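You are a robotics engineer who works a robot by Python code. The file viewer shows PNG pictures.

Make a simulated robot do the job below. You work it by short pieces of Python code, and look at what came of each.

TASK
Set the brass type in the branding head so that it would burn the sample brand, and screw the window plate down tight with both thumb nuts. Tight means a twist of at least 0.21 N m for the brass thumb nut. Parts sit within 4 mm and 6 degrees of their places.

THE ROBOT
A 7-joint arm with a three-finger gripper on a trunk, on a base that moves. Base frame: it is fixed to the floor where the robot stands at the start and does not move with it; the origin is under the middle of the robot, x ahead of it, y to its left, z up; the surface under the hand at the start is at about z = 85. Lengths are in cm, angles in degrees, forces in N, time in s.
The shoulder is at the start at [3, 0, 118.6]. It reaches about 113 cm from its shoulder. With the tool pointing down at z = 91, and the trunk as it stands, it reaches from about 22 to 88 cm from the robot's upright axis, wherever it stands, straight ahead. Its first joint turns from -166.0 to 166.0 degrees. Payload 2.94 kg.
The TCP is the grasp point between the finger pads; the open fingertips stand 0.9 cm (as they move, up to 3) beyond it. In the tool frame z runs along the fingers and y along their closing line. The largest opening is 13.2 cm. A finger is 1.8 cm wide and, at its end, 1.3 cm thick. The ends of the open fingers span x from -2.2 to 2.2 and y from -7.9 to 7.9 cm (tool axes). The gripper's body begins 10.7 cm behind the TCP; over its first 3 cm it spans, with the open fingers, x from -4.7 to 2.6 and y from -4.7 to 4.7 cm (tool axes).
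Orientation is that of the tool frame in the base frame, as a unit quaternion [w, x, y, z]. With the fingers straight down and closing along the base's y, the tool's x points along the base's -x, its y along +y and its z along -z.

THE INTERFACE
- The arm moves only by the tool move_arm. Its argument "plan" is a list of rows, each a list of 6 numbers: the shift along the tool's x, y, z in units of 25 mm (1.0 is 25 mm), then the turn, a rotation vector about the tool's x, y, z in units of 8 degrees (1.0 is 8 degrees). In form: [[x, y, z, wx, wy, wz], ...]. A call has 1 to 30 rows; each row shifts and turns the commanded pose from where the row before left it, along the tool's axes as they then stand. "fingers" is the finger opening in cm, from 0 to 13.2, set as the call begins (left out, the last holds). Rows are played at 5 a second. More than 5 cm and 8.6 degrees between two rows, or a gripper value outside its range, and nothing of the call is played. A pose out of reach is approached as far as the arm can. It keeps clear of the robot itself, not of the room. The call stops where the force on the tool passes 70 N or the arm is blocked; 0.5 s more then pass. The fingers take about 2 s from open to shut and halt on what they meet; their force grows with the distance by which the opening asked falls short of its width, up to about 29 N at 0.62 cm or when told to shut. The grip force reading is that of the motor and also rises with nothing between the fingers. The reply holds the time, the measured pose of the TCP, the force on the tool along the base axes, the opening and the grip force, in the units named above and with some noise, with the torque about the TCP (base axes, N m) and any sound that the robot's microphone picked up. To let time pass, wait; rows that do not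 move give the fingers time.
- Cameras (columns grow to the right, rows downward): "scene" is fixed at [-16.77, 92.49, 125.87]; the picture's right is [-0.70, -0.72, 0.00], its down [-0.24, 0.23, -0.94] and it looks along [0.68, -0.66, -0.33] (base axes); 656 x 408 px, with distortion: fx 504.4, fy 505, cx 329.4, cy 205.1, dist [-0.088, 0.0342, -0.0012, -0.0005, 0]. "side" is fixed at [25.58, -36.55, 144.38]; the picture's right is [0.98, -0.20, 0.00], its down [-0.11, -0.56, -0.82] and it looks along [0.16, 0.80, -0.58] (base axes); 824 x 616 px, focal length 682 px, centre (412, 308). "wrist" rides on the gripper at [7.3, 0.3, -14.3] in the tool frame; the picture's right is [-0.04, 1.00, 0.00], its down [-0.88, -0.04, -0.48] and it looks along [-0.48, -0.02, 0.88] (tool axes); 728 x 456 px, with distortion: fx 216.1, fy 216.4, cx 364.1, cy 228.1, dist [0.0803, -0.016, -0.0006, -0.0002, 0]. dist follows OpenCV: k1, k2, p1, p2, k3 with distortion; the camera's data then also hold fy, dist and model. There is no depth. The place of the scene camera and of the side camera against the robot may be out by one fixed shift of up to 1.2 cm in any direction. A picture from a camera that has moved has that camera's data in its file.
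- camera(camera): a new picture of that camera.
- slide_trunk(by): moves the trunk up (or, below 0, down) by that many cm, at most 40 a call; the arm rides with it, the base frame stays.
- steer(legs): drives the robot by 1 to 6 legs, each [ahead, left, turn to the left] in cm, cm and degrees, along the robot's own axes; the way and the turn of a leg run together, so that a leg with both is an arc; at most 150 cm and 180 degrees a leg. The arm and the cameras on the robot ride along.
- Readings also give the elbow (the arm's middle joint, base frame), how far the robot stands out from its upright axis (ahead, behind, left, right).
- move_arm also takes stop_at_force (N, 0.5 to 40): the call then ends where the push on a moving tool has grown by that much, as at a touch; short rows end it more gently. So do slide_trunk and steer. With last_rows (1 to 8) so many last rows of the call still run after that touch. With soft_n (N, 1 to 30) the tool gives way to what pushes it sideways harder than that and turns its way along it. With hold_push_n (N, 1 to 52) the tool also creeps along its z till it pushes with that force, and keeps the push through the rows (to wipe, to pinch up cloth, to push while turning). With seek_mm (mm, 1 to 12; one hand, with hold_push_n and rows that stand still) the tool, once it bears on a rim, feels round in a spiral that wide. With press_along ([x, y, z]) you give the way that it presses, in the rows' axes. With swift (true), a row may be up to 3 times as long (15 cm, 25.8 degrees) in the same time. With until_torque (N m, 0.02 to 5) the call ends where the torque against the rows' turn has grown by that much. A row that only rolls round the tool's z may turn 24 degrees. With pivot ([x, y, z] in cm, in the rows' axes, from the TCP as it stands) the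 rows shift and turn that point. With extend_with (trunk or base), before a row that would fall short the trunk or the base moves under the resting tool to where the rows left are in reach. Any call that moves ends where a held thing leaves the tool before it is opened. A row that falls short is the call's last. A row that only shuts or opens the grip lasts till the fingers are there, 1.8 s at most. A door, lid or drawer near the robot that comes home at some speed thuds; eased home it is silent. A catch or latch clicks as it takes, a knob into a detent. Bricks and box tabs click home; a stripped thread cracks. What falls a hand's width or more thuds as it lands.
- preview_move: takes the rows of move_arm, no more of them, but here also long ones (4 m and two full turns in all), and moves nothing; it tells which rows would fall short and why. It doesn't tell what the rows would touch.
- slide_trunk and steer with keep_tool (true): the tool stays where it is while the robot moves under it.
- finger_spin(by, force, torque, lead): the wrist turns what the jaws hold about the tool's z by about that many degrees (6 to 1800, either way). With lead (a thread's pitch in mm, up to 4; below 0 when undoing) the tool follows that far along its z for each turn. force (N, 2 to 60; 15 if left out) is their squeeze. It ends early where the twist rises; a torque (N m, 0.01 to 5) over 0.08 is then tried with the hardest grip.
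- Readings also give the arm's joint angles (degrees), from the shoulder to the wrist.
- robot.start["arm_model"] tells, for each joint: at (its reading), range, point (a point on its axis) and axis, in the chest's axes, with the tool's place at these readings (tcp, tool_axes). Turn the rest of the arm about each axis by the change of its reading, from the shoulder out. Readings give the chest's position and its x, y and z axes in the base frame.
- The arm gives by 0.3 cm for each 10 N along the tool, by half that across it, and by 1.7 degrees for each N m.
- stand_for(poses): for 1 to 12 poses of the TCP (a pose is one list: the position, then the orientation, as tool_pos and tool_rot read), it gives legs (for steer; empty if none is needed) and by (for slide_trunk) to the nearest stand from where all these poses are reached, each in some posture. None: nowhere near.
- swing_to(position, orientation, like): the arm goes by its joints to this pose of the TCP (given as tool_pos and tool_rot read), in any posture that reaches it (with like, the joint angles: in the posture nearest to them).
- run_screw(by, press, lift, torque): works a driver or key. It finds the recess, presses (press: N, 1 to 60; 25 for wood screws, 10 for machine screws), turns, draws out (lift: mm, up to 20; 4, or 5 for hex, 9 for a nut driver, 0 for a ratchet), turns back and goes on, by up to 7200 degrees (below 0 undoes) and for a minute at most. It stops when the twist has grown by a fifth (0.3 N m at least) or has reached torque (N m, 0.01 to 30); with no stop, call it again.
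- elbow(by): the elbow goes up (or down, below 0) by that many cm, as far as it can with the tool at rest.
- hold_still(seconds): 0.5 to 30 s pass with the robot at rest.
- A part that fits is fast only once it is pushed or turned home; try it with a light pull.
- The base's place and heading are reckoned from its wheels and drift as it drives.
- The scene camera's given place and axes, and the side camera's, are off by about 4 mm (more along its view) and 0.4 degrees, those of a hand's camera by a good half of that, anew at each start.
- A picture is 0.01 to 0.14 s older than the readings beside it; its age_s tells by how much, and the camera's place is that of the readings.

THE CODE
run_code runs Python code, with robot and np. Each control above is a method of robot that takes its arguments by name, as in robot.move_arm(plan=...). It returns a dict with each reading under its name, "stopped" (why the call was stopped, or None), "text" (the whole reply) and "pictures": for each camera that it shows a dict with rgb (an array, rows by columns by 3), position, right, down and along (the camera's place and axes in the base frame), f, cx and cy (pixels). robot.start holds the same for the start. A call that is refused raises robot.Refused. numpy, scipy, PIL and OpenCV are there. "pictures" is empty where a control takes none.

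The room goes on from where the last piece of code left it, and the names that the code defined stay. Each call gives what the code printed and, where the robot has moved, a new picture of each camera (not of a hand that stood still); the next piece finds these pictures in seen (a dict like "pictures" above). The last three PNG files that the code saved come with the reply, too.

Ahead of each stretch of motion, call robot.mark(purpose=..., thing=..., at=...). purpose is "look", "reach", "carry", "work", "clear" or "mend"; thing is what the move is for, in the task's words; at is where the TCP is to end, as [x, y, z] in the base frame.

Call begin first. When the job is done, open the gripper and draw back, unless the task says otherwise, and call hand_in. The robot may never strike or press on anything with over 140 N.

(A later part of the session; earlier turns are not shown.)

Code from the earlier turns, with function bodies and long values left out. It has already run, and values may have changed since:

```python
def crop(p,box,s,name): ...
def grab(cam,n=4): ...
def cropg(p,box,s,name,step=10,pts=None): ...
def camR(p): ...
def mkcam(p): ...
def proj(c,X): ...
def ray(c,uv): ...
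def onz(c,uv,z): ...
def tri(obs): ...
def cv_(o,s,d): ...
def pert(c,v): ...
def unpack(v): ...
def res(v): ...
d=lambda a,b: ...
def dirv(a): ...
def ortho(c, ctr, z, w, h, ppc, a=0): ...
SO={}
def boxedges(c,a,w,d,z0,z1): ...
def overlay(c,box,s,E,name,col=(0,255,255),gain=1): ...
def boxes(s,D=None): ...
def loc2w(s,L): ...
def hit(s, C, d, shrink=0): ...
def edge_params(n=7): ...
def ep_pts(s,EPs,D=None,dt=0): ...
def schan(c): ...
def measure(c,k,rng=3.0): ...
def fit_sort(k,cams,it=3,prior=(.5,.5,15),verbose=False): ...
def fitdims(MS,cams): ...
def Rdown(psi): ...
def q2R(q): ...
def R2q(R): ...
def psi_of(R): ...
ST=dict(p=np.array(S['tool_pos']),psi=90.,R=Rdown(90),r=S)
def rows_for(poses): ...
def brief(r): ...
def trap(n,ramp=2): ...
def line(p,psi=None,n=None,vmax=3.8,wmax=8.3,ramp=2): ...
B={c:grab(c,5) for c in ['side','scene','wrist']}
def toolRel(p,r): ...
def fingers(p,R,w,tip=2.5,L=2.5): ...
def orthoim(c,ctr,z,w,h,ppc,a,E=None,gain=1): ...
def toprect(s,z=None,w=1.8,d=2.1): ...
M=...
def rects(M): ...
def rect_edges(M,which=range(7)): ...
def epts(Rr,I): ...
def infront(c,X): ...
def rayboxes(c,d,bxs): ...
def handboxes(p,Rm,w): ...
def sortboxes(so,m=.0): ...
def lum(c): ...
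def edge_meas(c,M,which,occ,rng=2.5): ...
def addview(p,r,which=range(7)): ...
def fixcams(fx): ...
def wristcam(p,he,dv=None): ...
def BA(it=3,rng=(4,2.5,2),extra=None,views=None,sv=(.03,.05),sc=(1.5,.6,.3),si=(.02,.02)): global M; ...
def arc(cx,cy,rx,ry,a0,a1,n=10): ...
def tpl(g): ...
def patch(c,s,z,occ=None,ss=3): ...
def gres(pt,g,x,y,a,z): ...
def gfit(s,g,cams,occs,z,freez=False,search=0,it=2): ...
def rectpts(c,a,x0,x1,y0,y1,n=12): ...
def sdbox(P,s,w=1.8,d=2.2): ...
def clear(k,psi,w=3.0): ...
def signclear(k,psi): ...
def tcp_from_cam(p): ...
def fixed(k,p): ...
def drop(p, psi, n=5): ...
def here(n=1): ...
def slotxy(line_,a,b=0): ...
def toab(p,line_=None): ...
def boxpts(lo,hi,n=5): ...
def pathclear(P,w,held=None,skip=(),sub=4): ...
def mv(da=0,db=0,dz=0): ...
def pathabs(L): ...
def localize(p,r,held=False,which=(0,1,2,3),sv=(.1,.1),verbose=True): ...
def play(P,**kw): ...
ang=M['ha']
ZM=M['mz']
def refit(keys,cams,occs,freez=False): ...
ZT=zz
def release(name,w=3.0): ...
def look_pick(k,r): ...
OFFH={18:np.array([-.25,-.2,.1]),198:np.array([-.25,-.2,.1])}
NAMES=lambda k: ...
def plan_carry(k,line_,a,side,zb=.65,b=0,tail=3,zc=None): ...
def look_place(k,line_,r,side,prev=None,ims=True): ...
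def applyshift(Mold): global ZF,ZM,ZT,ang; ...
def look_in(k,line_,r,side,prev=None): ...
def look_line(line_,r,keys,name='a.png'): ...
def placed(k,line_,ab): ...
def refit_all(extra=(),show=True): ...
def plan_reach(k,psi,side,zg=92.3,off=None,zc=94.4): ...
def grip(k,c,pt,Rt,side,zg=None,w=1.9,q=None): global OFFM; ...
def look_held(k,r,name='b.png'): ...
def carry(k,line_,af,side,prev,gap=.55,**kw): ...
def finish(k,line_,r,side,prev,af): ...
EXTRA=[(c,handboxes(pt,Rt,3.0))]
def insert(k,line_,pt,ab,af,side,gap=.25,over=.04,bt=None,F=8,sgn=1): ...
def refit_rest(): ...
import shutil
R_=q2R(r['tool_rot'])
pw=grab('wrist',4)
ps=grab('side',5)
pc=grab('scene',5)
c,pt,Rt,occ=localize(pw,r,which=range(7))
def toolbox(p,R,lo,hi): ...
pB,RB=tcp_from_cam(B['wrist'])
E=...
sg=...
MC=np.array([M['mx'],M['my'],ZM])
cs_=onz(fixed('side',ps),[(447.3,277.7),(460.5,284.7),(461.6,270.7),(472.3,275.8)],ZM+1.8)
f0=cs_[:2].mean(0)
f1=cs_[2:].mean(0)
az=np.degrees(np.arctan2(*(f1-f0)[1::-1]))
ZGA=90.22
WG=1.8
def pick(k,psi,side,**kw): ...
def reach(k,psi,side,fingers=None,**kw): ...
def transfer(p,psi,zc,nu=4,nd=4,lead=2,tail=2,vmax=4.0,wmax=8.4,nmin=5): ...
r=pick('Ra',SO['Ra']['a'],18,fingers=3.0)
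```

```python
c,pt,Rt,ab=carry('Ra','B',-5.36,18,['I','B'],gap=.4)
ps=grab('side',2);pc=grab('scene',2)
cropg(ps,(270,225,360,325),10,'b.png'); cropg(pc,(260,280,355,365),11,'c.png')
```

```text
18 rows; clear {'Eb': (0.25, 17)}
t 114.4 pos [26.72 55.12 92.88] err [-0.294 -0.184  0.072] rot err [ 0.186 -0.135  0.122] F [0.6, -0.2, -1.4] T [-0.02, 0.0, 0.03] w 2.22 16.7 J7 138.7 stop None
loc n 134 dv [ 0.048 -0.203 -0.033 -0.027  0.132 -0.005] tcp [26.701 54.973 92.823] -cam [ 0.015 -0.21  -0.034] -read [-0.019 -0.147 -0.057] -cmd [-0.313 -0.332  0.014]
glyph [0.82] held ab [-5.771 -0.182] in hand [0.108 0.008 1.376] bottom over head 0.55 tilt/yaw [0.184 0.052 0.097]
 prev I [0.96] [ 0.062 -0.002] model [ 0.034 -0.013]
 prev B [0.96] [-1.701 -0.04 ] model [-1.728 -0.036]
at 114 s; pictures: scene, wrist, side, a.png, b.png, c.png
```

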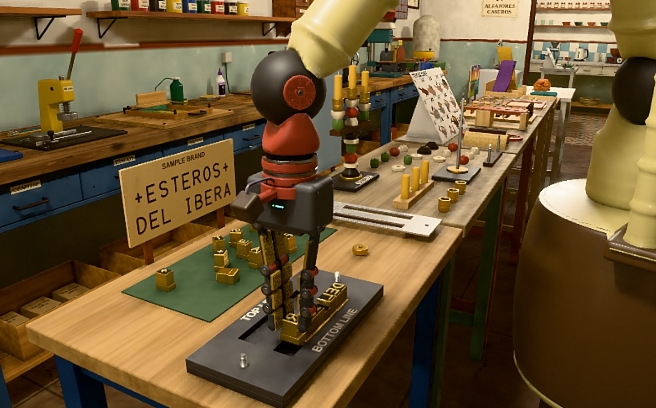

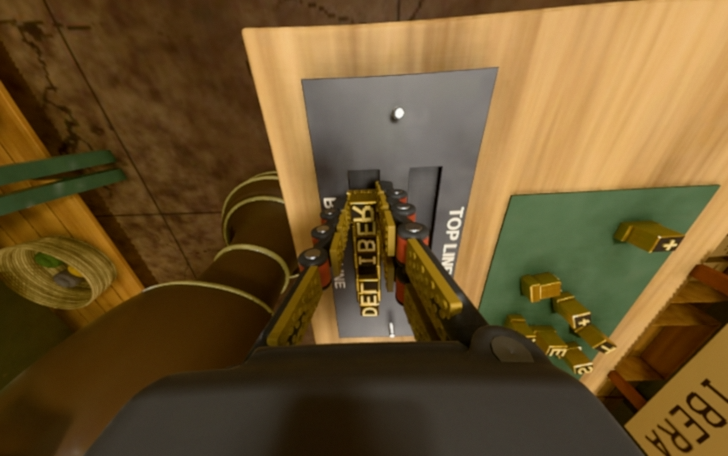

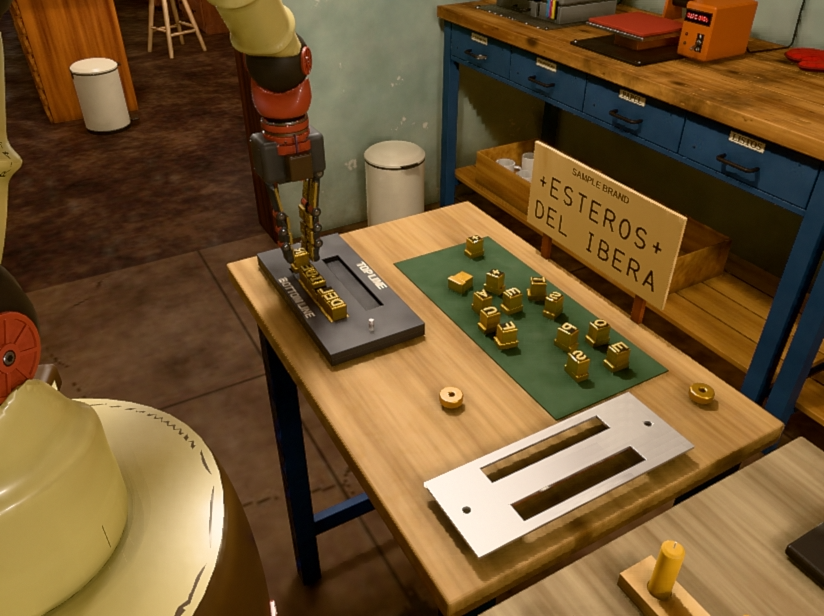

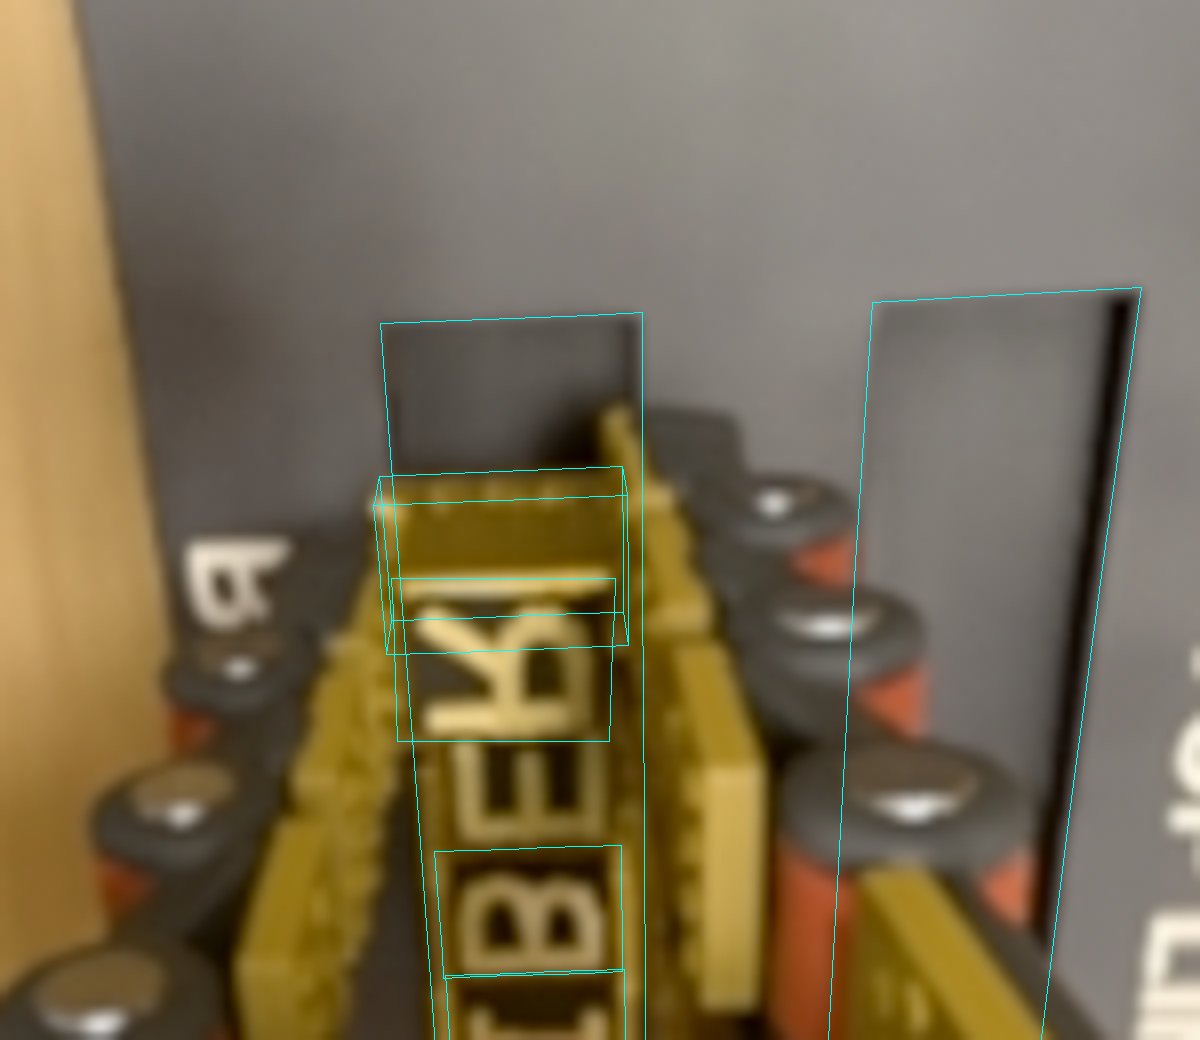

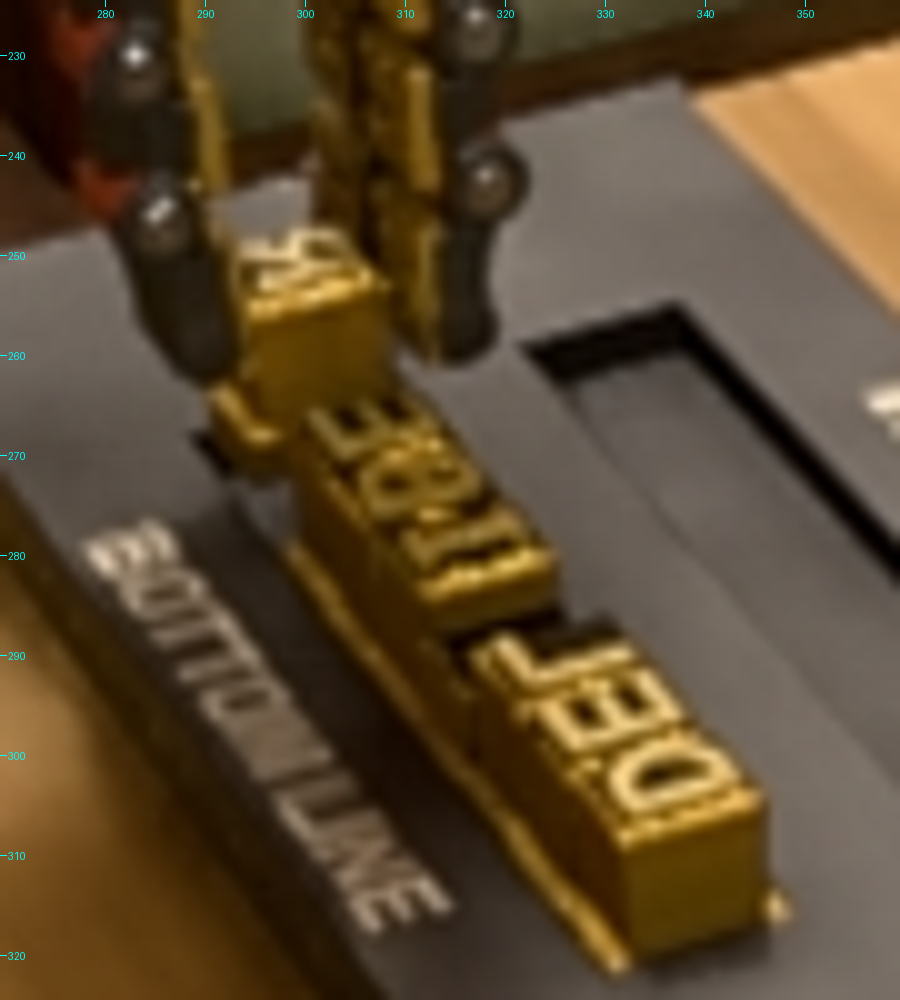

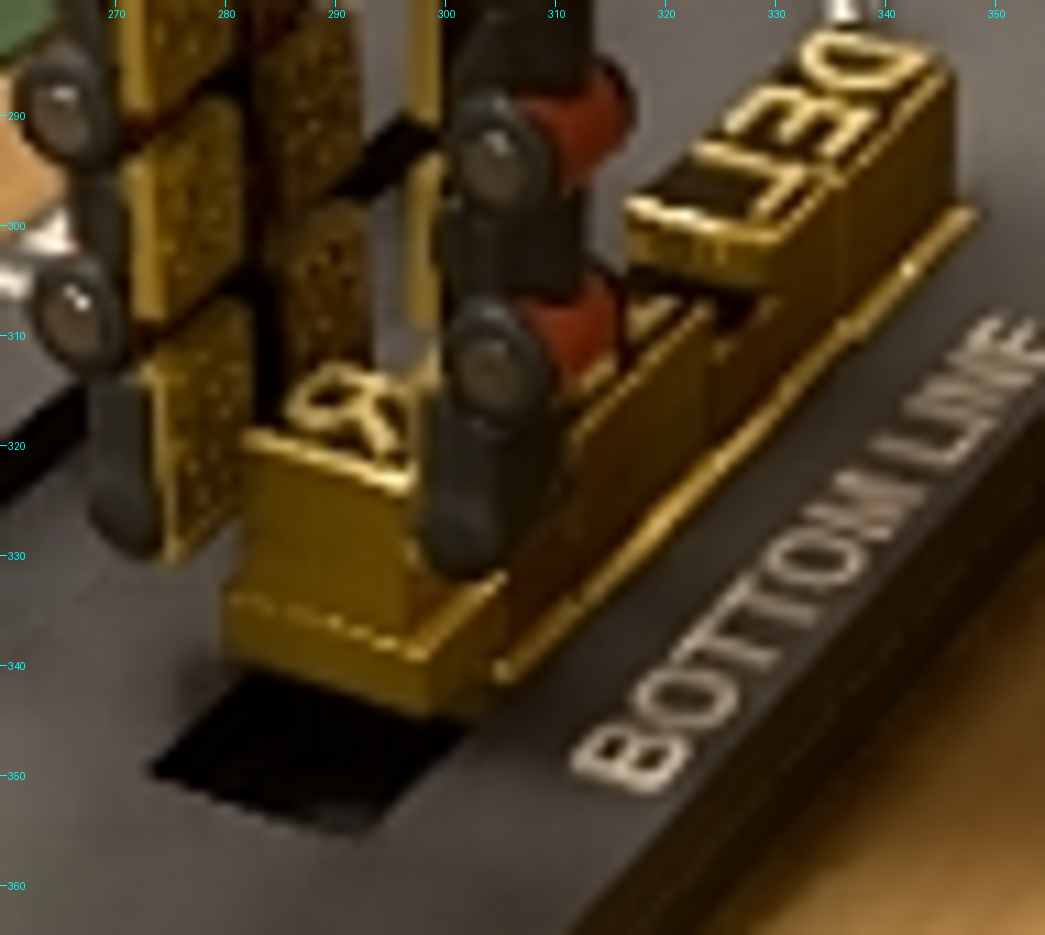

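```python
r=insert('Ra','B',pt,ab,-5.31,18,bt=.04,gap=.22,over=.03)
assert finish('Ra','B',r,18,['B','Eb'],-5.31)
refit_rest()
c,pt,Rt=reach('A',SO['A']['a']+180,198)
```

```text
t on row -1.32
t 115.9 pos [27.13 55.1  92.25] err [-0.171 -0.045  0.   ] rot err [ 0.186 -0.135  0.122] F [0.0, 0.5, -0.7] T [0.03, 0.0, -0.02] w 2.22 17.1 J7 138.3 stop stopped in row 5: the force on the tool changed by as much as was asked; the commanded pose now lies on the row's line, as far along as the tool got
loc n 133 dv [ 0.098 -0.073 -0.043 -0.032  0.086  0.008] tcp [27.142 54.899 92.14 ] -cam [ 0.078 -0.08  -0.042] -read [ 0.012 -0.201 -0.11 ] -cmd [-0.159 -0.246 -0.11 ]
glyph [0.84] held ab [-5.565  0.211] in hand [0.109 0.005 1.377] bottom over head -0.13 tilt/yaw [0.201 0.06  0.121]
 prev Eb None [-3.564  0.035] model [-3.564  0.035]
NOT RELEASED
Traceback (most recent call last):
  File "code47", line 3, in <module>
    assert finish('Ra','B',r,18,['B','Eb'],-5.31)
           ~~~~~~^^^^^^^^^^^^^^^^^^^^^^^^^^^^^^^^
AssertionError
at 116 s; pictures: scene, wrist, side, a.png
```

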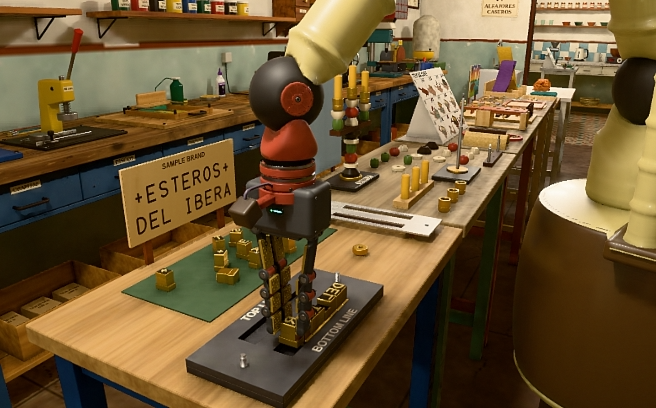

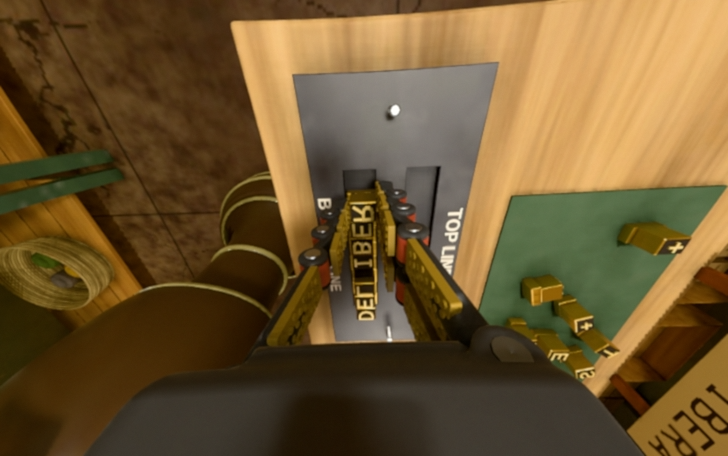

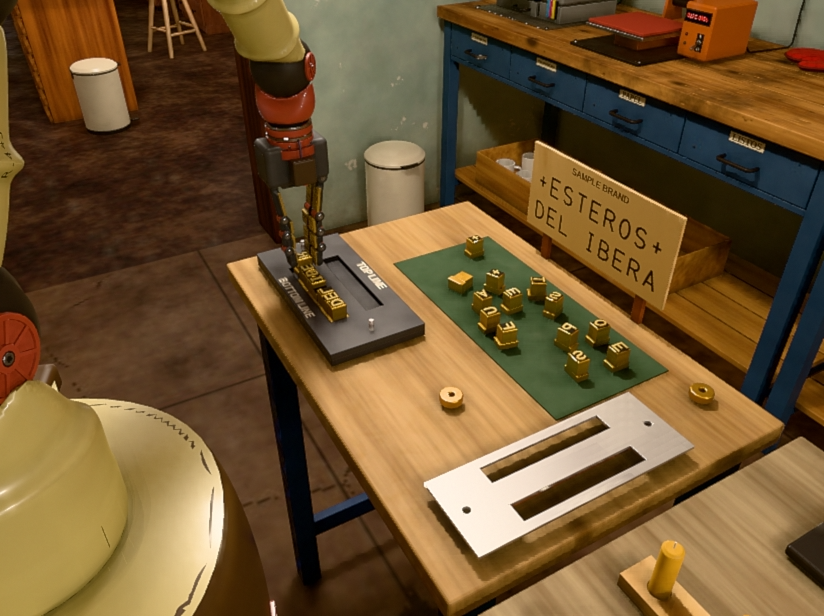

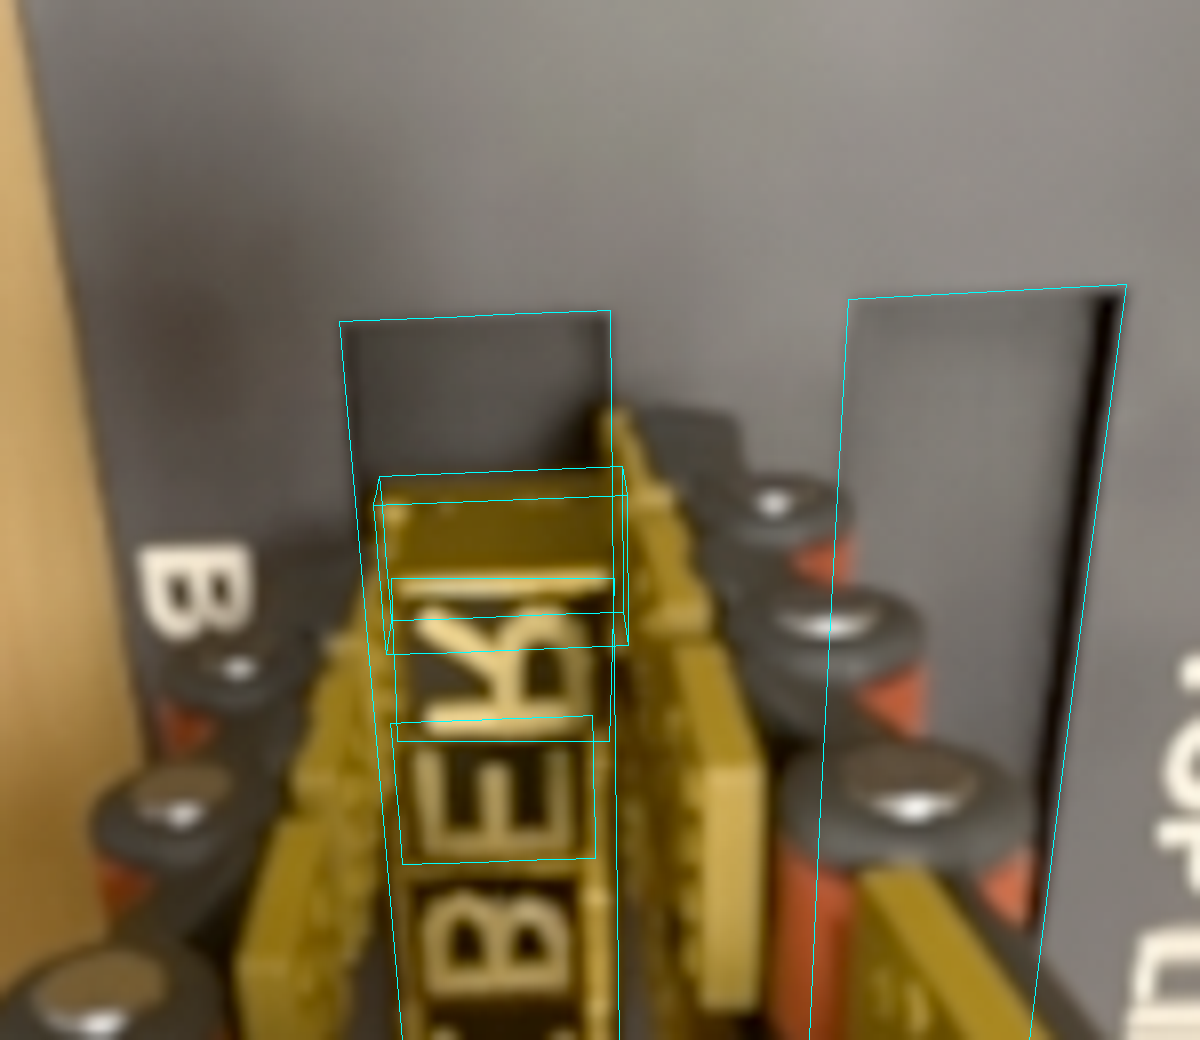

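```python
P=pathabs([(0,-.05,.15),(0,-.18,.15),(0,-.18,.05),(0,-.18,-.25),(0,-.18,-.6),(.02,-.18,-.85),(.16,-.18,-.9),(.28,-.18,-.9)])
r=play(P,stop_at_force=8)
ok=finish('Ra','B',r,18,['B','Eb'],-5.31)
```

```text
t 118.0 pos [26.95 54.8  91.29] err [-0.267 -0.022 -0.06 ] rot err [ 0.186 -0.135  0.122] F [0.4, -0.1, -1.0] T [-0.02, 0.0, -0.03] w 2.22 16.7 J7 138.2 stop None
loc n 131 dv [ 0.158 -0.038  0.01   0.025  0.087 -0.014] tcp [27.01  54.614 91.315] -cam [ 0.135 -0.033  0.004] -read [ 0.06  -0.186  0.025] -cmd [-0.207 -0.208 -0.035]
glyph [0.82] held ab [-5.33  -0.002] in hand [0.103 0.008 1.376] bottom over head -0.95 tilt/yaw [0.166 0.113 0.132]
 prev Eb [0.91] [-3.546  0.017] model [-3.564  0.035]
t 118.7 pos [26.99 54.72 91.35] err [-0.227 -0.102  0.   ] rot err [ 0.186 -0.135  0.122] F [-0.2, 0.5, -0.3] T [0.0, -0.01, -0.03] w 2.98 0.1 J7 138.3 stop None
loc n 128 dv [ 0.116 -0.156  0.056 -0.022  0.075 -0.014] tcp [26.935 54.559 91.325] -cam [ 0.096 -0.162  0.056] -read [-0.055 -0.161 -0.025] -cmd [-0.282 -0.264 -0.025]
  B [0.96] [-1.717 -0.031] -1.5
  Eb [0.9] [-3.56  -0.034] -0.5
  Ra [0.94] [-5.367 -0.015] -1.7
at 119 s; pictures: scene, wrist, side, a.png, b.png
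```

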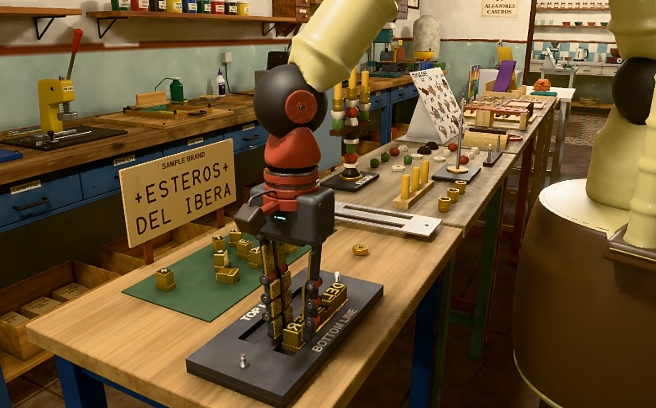

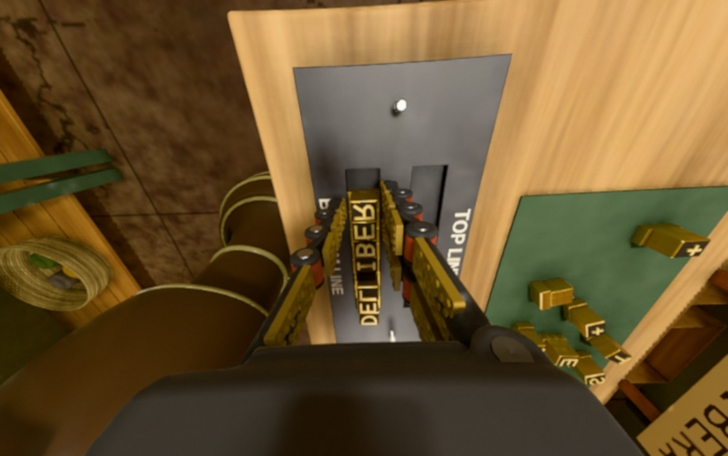

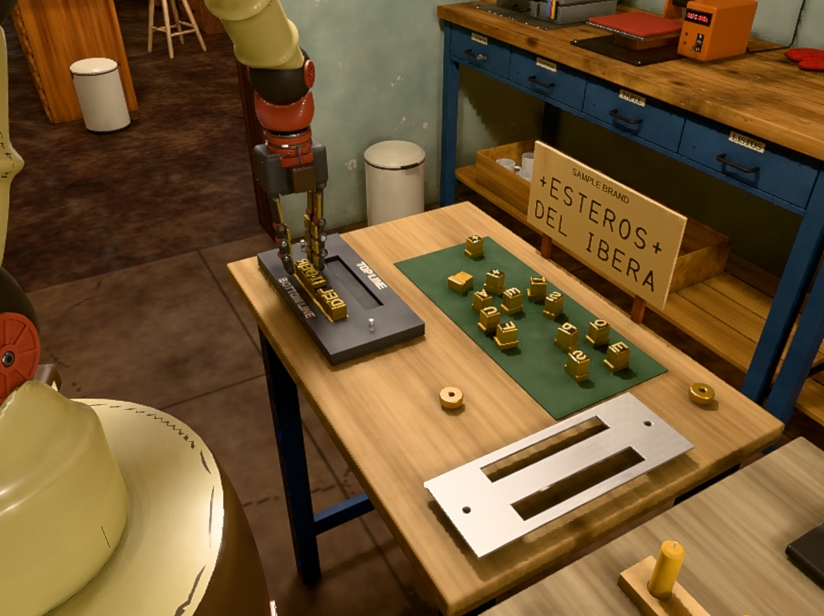

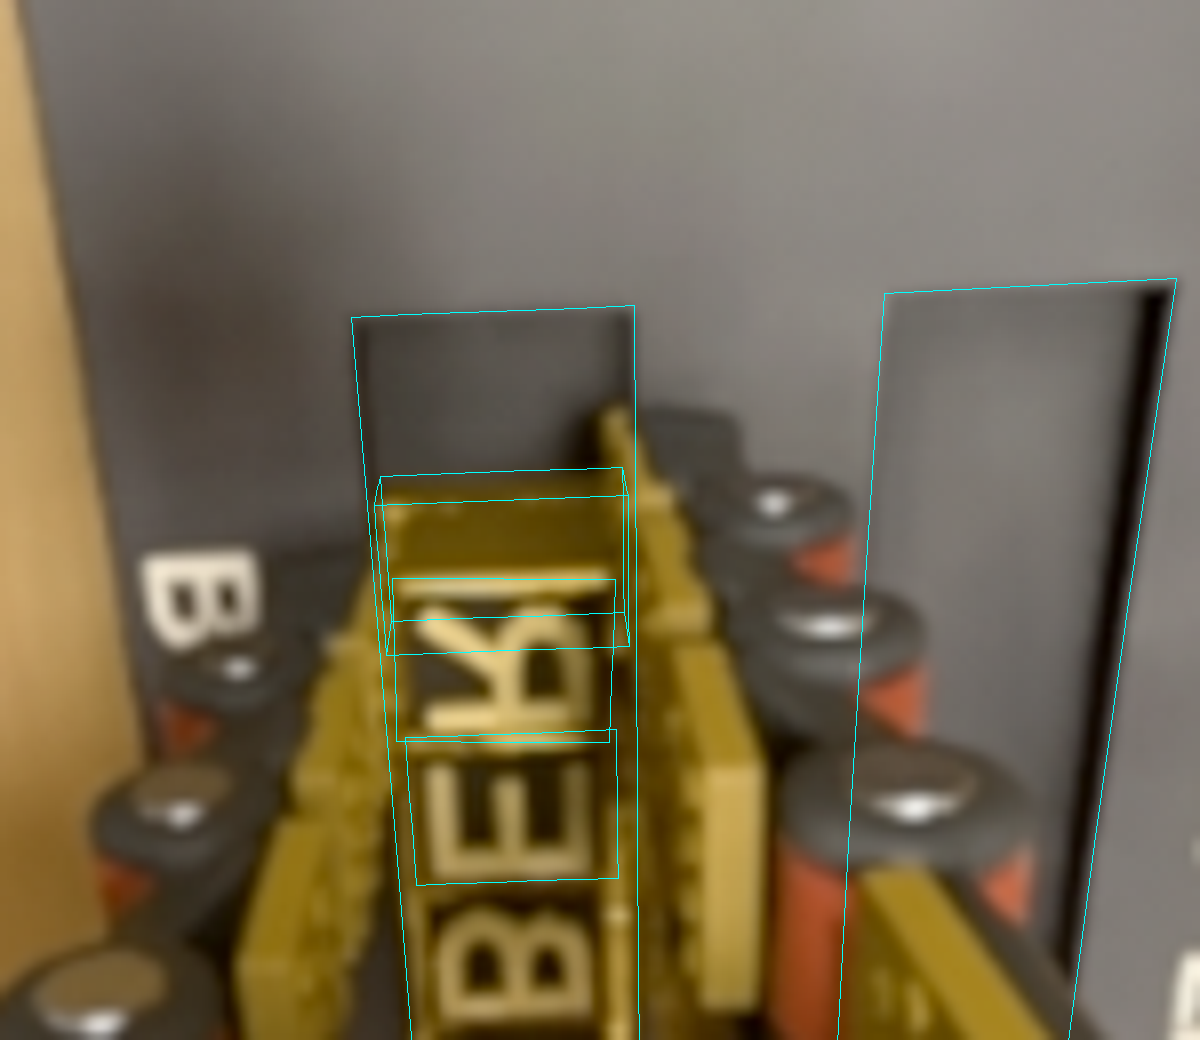

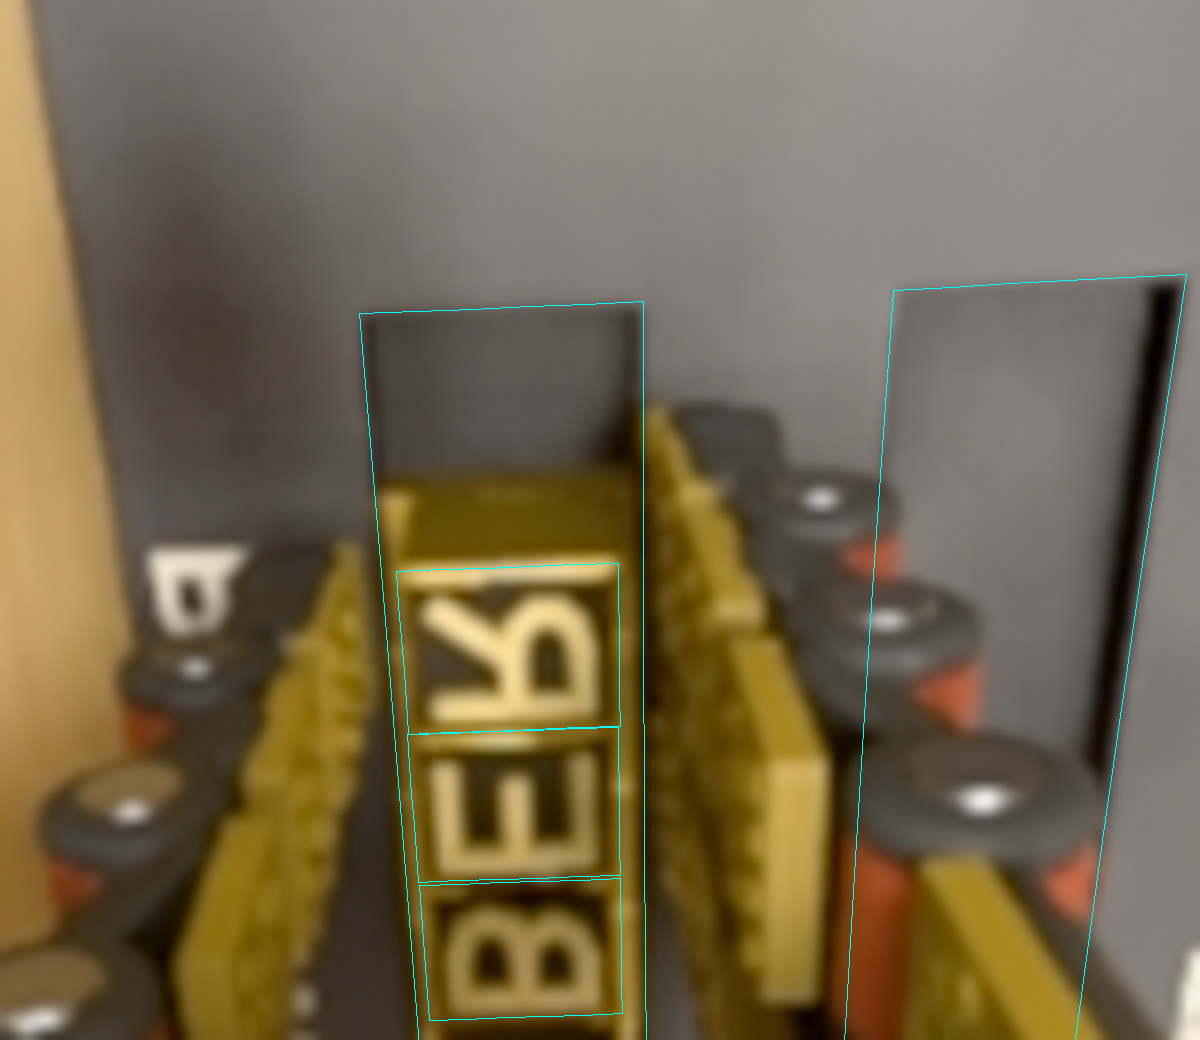

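```python
p=grab('wrist',3); c,pt,Rt,occ=localize(p,ST['r']); 
for v in (310,487): print(toab(onz(c,[(300+510/8-.5,130+v/8-.5)],M['hz'])[0],'B'))
refit_rest()
c,pt,Rt=reach('A',SO['A']['a']+180,198)
```

```text
loc n 128 dv [ 0.117 -0.158  0.055 -0.022  0.074 -0.01 ] tcp [26.936 54.557 91.324] -cam [ 0.097 -0.164  0.055] -read [-0.054 -0.163 -0.026] -cmd [-0.281 -0.266 -0.026]
[-8.238  0.092]
[-6.33   0.014]
16 rows; clear {'Ra': (0.14, 0), 'Eb': (0.12, 0), 'B': (0.68, 0), 'A': (0.35, 16), 'U': (0.33, 16)}
t 122.2 pos [52.19 42.29 92.27] err [-0.191  0.02   0.049] rot err [-0.02   0.113 -0.004] F [0.5, -1.0, -0.4] T [0.0, 0.0, 0.01] w 2.98 0.0 J7 20.8 stop None
loc n 189 dv [-0.052  0.022  0.073 -0.132 -0.001 -0.167] tcp [52.254 42.228 92.264] -cam [-0.045 -0.031  0.068] -read [ 0.064 -0.062 -0.006] -cmd [-0.127 -0.042  0.042]
glyph [0.95] moved [-0.006 -0.015  0.   ] 0.3 in hand [ 0.197 -0.072  3.459] model in hand [ 0.187 -0.059  3.459]
at 122 s; pictures: scene, wrist, side, a.png
```

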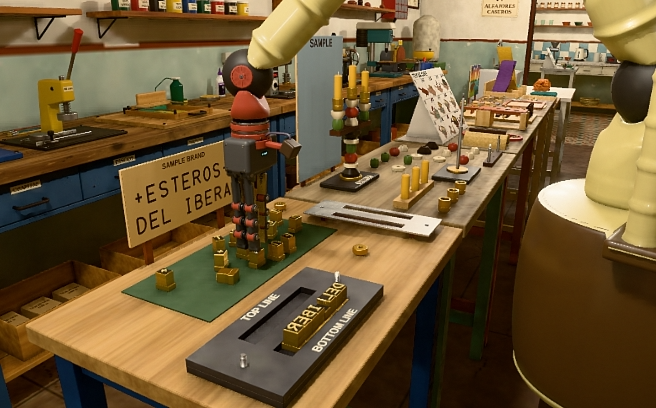

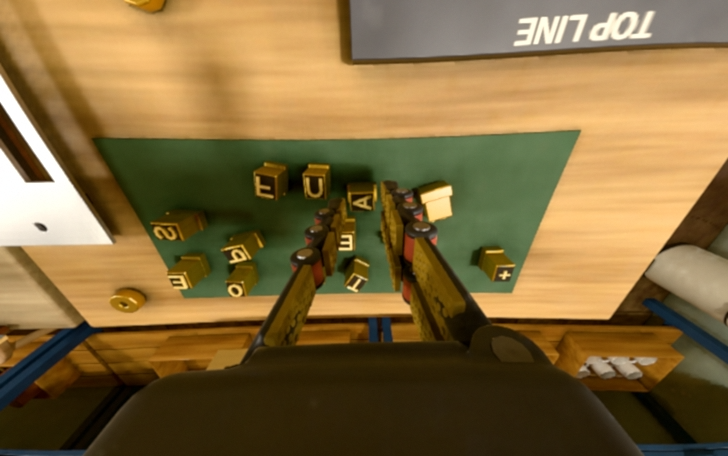

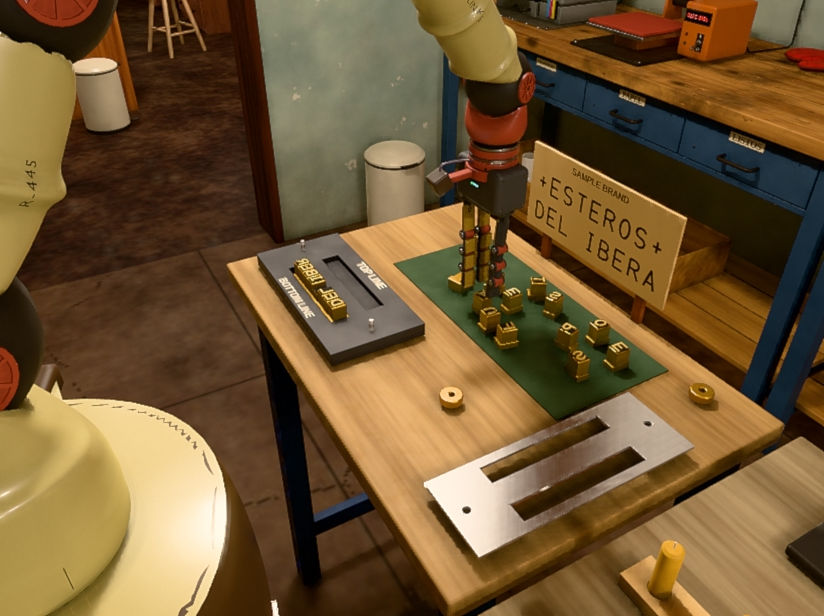

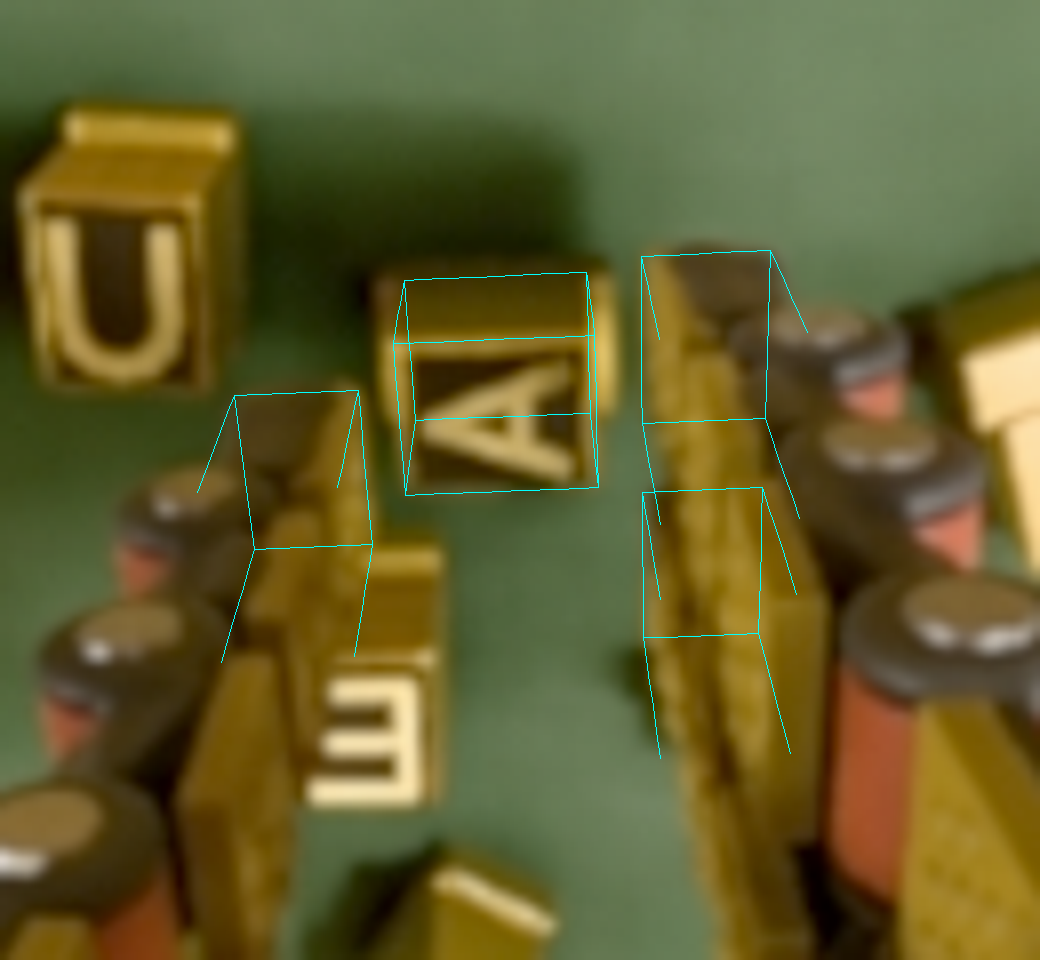

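```python
EXTRA.append((c,handboxes(pt,Rt,3.0)))
r=grip('A',c,pt,Rt,198,w=WG); look_held('A',r); assert 0<SO['A']['ih'][0]<.34
def carry(k,line_,af,side,prev,gap=.45,**kw):
    P=plan_carry(k,line_,af-gap,side,**kw)
    if len(P)<30: P=np.r_[P,P[-1:]]
    t=robot.preview_move(plan=rows_for([(q[:3],Rdown(q[3])) for q in P]))['text']; assert t.startswith('every row'),t
    robot.mark(purpose='carry',thing=NAMES(k),at=[*map(float,slotxy(line_,af)),91.3]); r=play(P); assert 2.1<r['gripper_width']<2.35
    return look_place(k,line_,r,side,prev)
OFFH[198]=np.array([-.22,-.03,0.])
c,pt,Rt,ab=carry('A','B',-7.05,198,['Eb','Ra'],gap=.4)
```

```text
t 123.4 pos [52.22 42.31 90.08] err [-0.176  0.132 -0.098] rot err [-0.039  0.226 -0.249] F [-0.4, -0.2, -0.3] T [0.0, 0.0, 0.02] w 2.98 0.1 J7 20.9 stop None
t 124.4 pos [52.21 42.3  90.11] err [-0.186  0.122 -0.068] rot err [ 0.     0.    -0.004] F [-0.6, -1.0, 0.6] T [-0.02, 0.02, -0.01] w 2.19 17.2 J7 20.9 stop None
loc n 151 dv [-0.047  0.156 -0.138 -0.071 -0.03  -0.074] tcp [52.217 42.185 90.032] -cam [-0.037  0.13  -0.137] -read [ 0.007 -0.115 -0.078] -cmd [-0.179  0.007 -0.145]
model in hand [ 0.144 -0.035  1.227] hz 4.76
glyph [0.93] in hand [0.165 0.03  1.227] yaw 0.6
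18 rows; clear {'U': (0.71, 0), 'Ra': (0.1, 17)}
t 128.3 pos [26.24 56.91 92.61] err [-0.273 -0.018 -0.16 ] rot err [0.067 0.093 0.029] F [-0.7, -0.5, -1.5] T [0.0, 0.0, -0.02] w 2.19 16.5 J7 -40.5 stop None
loc n 128 dv [-0.1    0.039 -0.028 -0.034  0.073  0.068] tcp [26.289 56.933 92.647] -cam [-0.126  0.028 -0.029] -read [0.049 0.023 0.037] -cmd [-0.224  0.006 -0.122]
glyph [0.94] held ab [-7.49   0.016] in hand [0.162 0.012 1.226] bottom over head 0.53 tilt/yaw [ 0.125 -0.012  0.006]
 prev Eb [0.96] [-3.48  -0.043] model [-3.56  -0.034]
 prev Ra [0.95] [-5.278 -0.015] model [-5.367 -0.015]
at 128 s; pictures: scene, wrist, side, b.png, a.png
```

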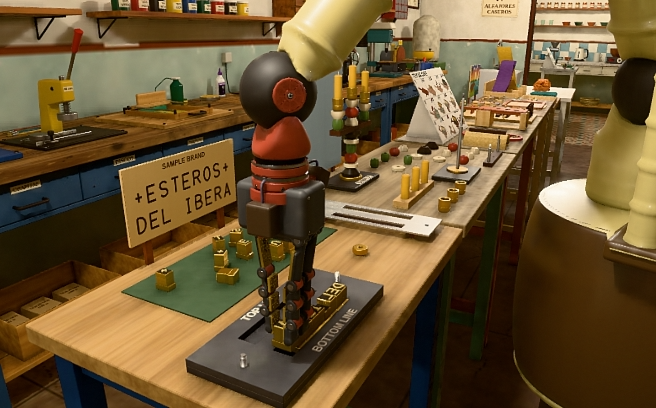

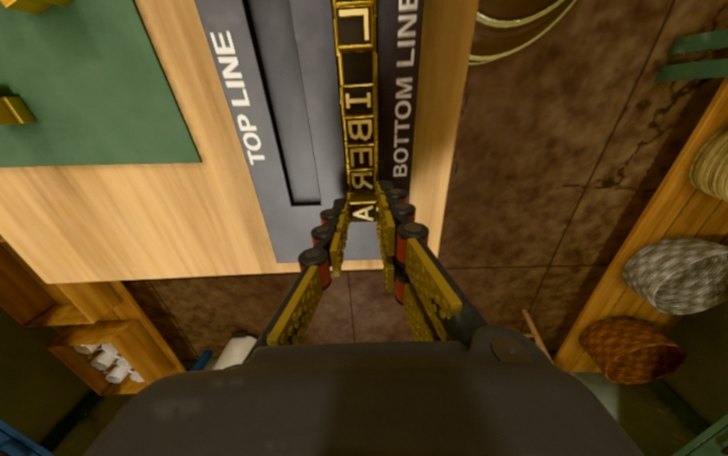

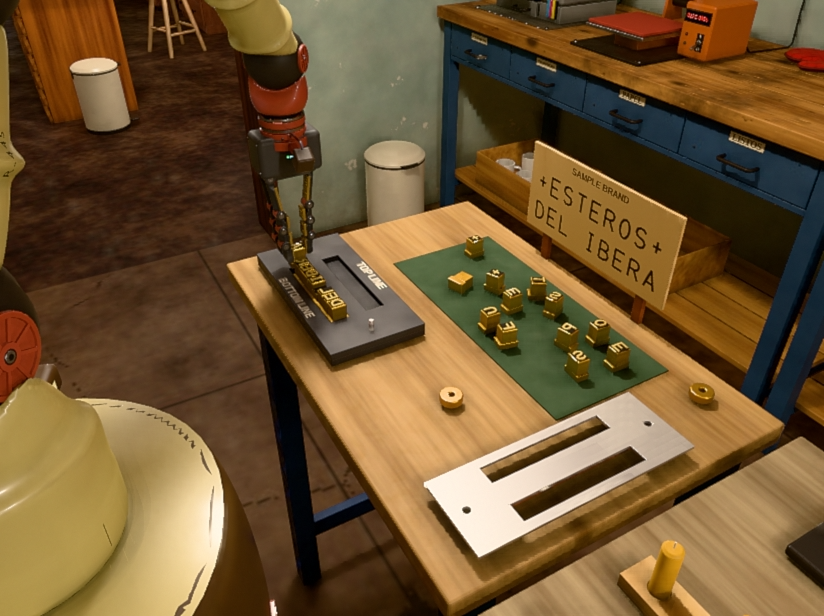

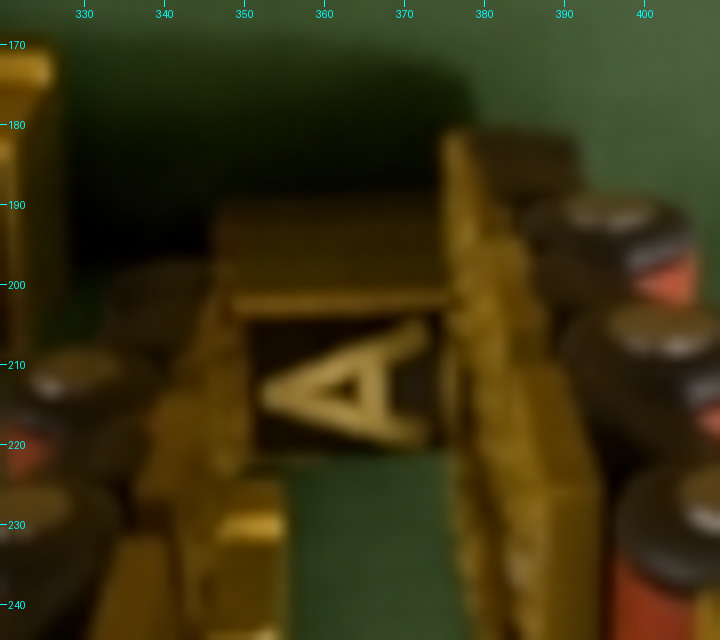

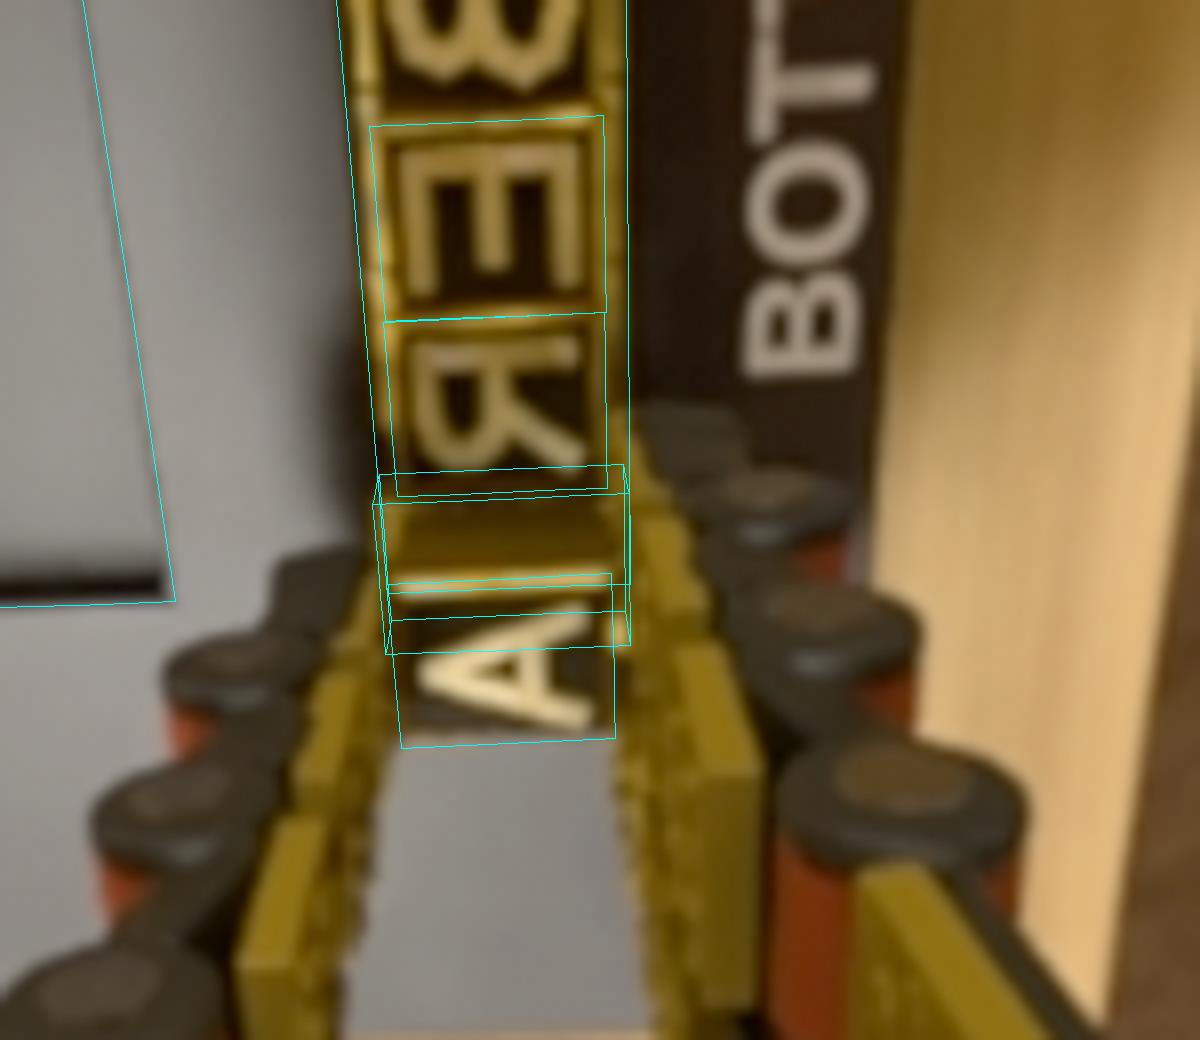

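```python
def insert_last(k,line_,pt,ab,af,bt,F=8,gap=.05):
    s=SO[k]; db=bt-ab[1]; a1=af-gap-ab[0]; hb=pt[2]-s['hz']-M['hz']; zf=-(hb+1.04-.05)
    L=[(a1*.6,db,0),(a1,db,-.08),(a1,db,-.3)]+[(a1,db,z) for z in np.linspace(-.3,zf,5)[1:]]
    return play(pathabs(L),stop_at_force=F)
r=insert_last('A','B',pt,ab,-7.08,-.03)
ok=finish('A','B',r,198,['Eb','Ra'],-7.12)
```

```text
t 130.0 pos [26.35 56.67 91.27] err [-0.231  0.099  0.018] rot err [ 0.16   0.026 -0.131] F [0.4, 0.3, -1.5] T [0.01, 0.0, -0.02] w 2.19 16.9 J7 -40.6 stop None
loc n 122 dv [-0.039  0.037  0.037 -0.019  0.045  0.024] tcp [26.362 56.541 91.301] -cam [-0.054  0.031  0.036] -read [ 0.012 -0.129  0.031] -cmd [-0.218 -0.029  0.049]
glyph [0.94] held ab [-7.095 -0.037] in hand [0.162 0.014 1.226] bottom over head -0.82 tilt/yaw [ 0.122 -0.015 -0.013]
 prev Ra [0.96] [-5.242  0.02 ] model [-5.367 -0.015]
t 131.0 pos [26.32 56.69 91.24] err [-0.261  0.119 -0.012] rot err [ 0.16   0.026 -0.131] F [-0.4, -0.4, -1.2] T [0.0, -0.01, 0.03] w 2.98 0.0 J7 -40.7 stop None
loc n 121 dv [-0.047  0.033  0.026 -0.025  0.044  0.039] tcp [26.328 56.554 91.257] -cam [-0.063  0.025  0.025] -read [ 0.008 -0.136  0.017] -cmd [-0.252 -0.016  0.005]
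  Eb [0.97] [-3.454 -0.049] 0.1
  Ra [0.94] [-5.245  0.017] -1.6
  A [0.96] [-7.062 -0.037] 0.4
at 131 s; pictures: scene, wrist, side, a.png, b.png
```

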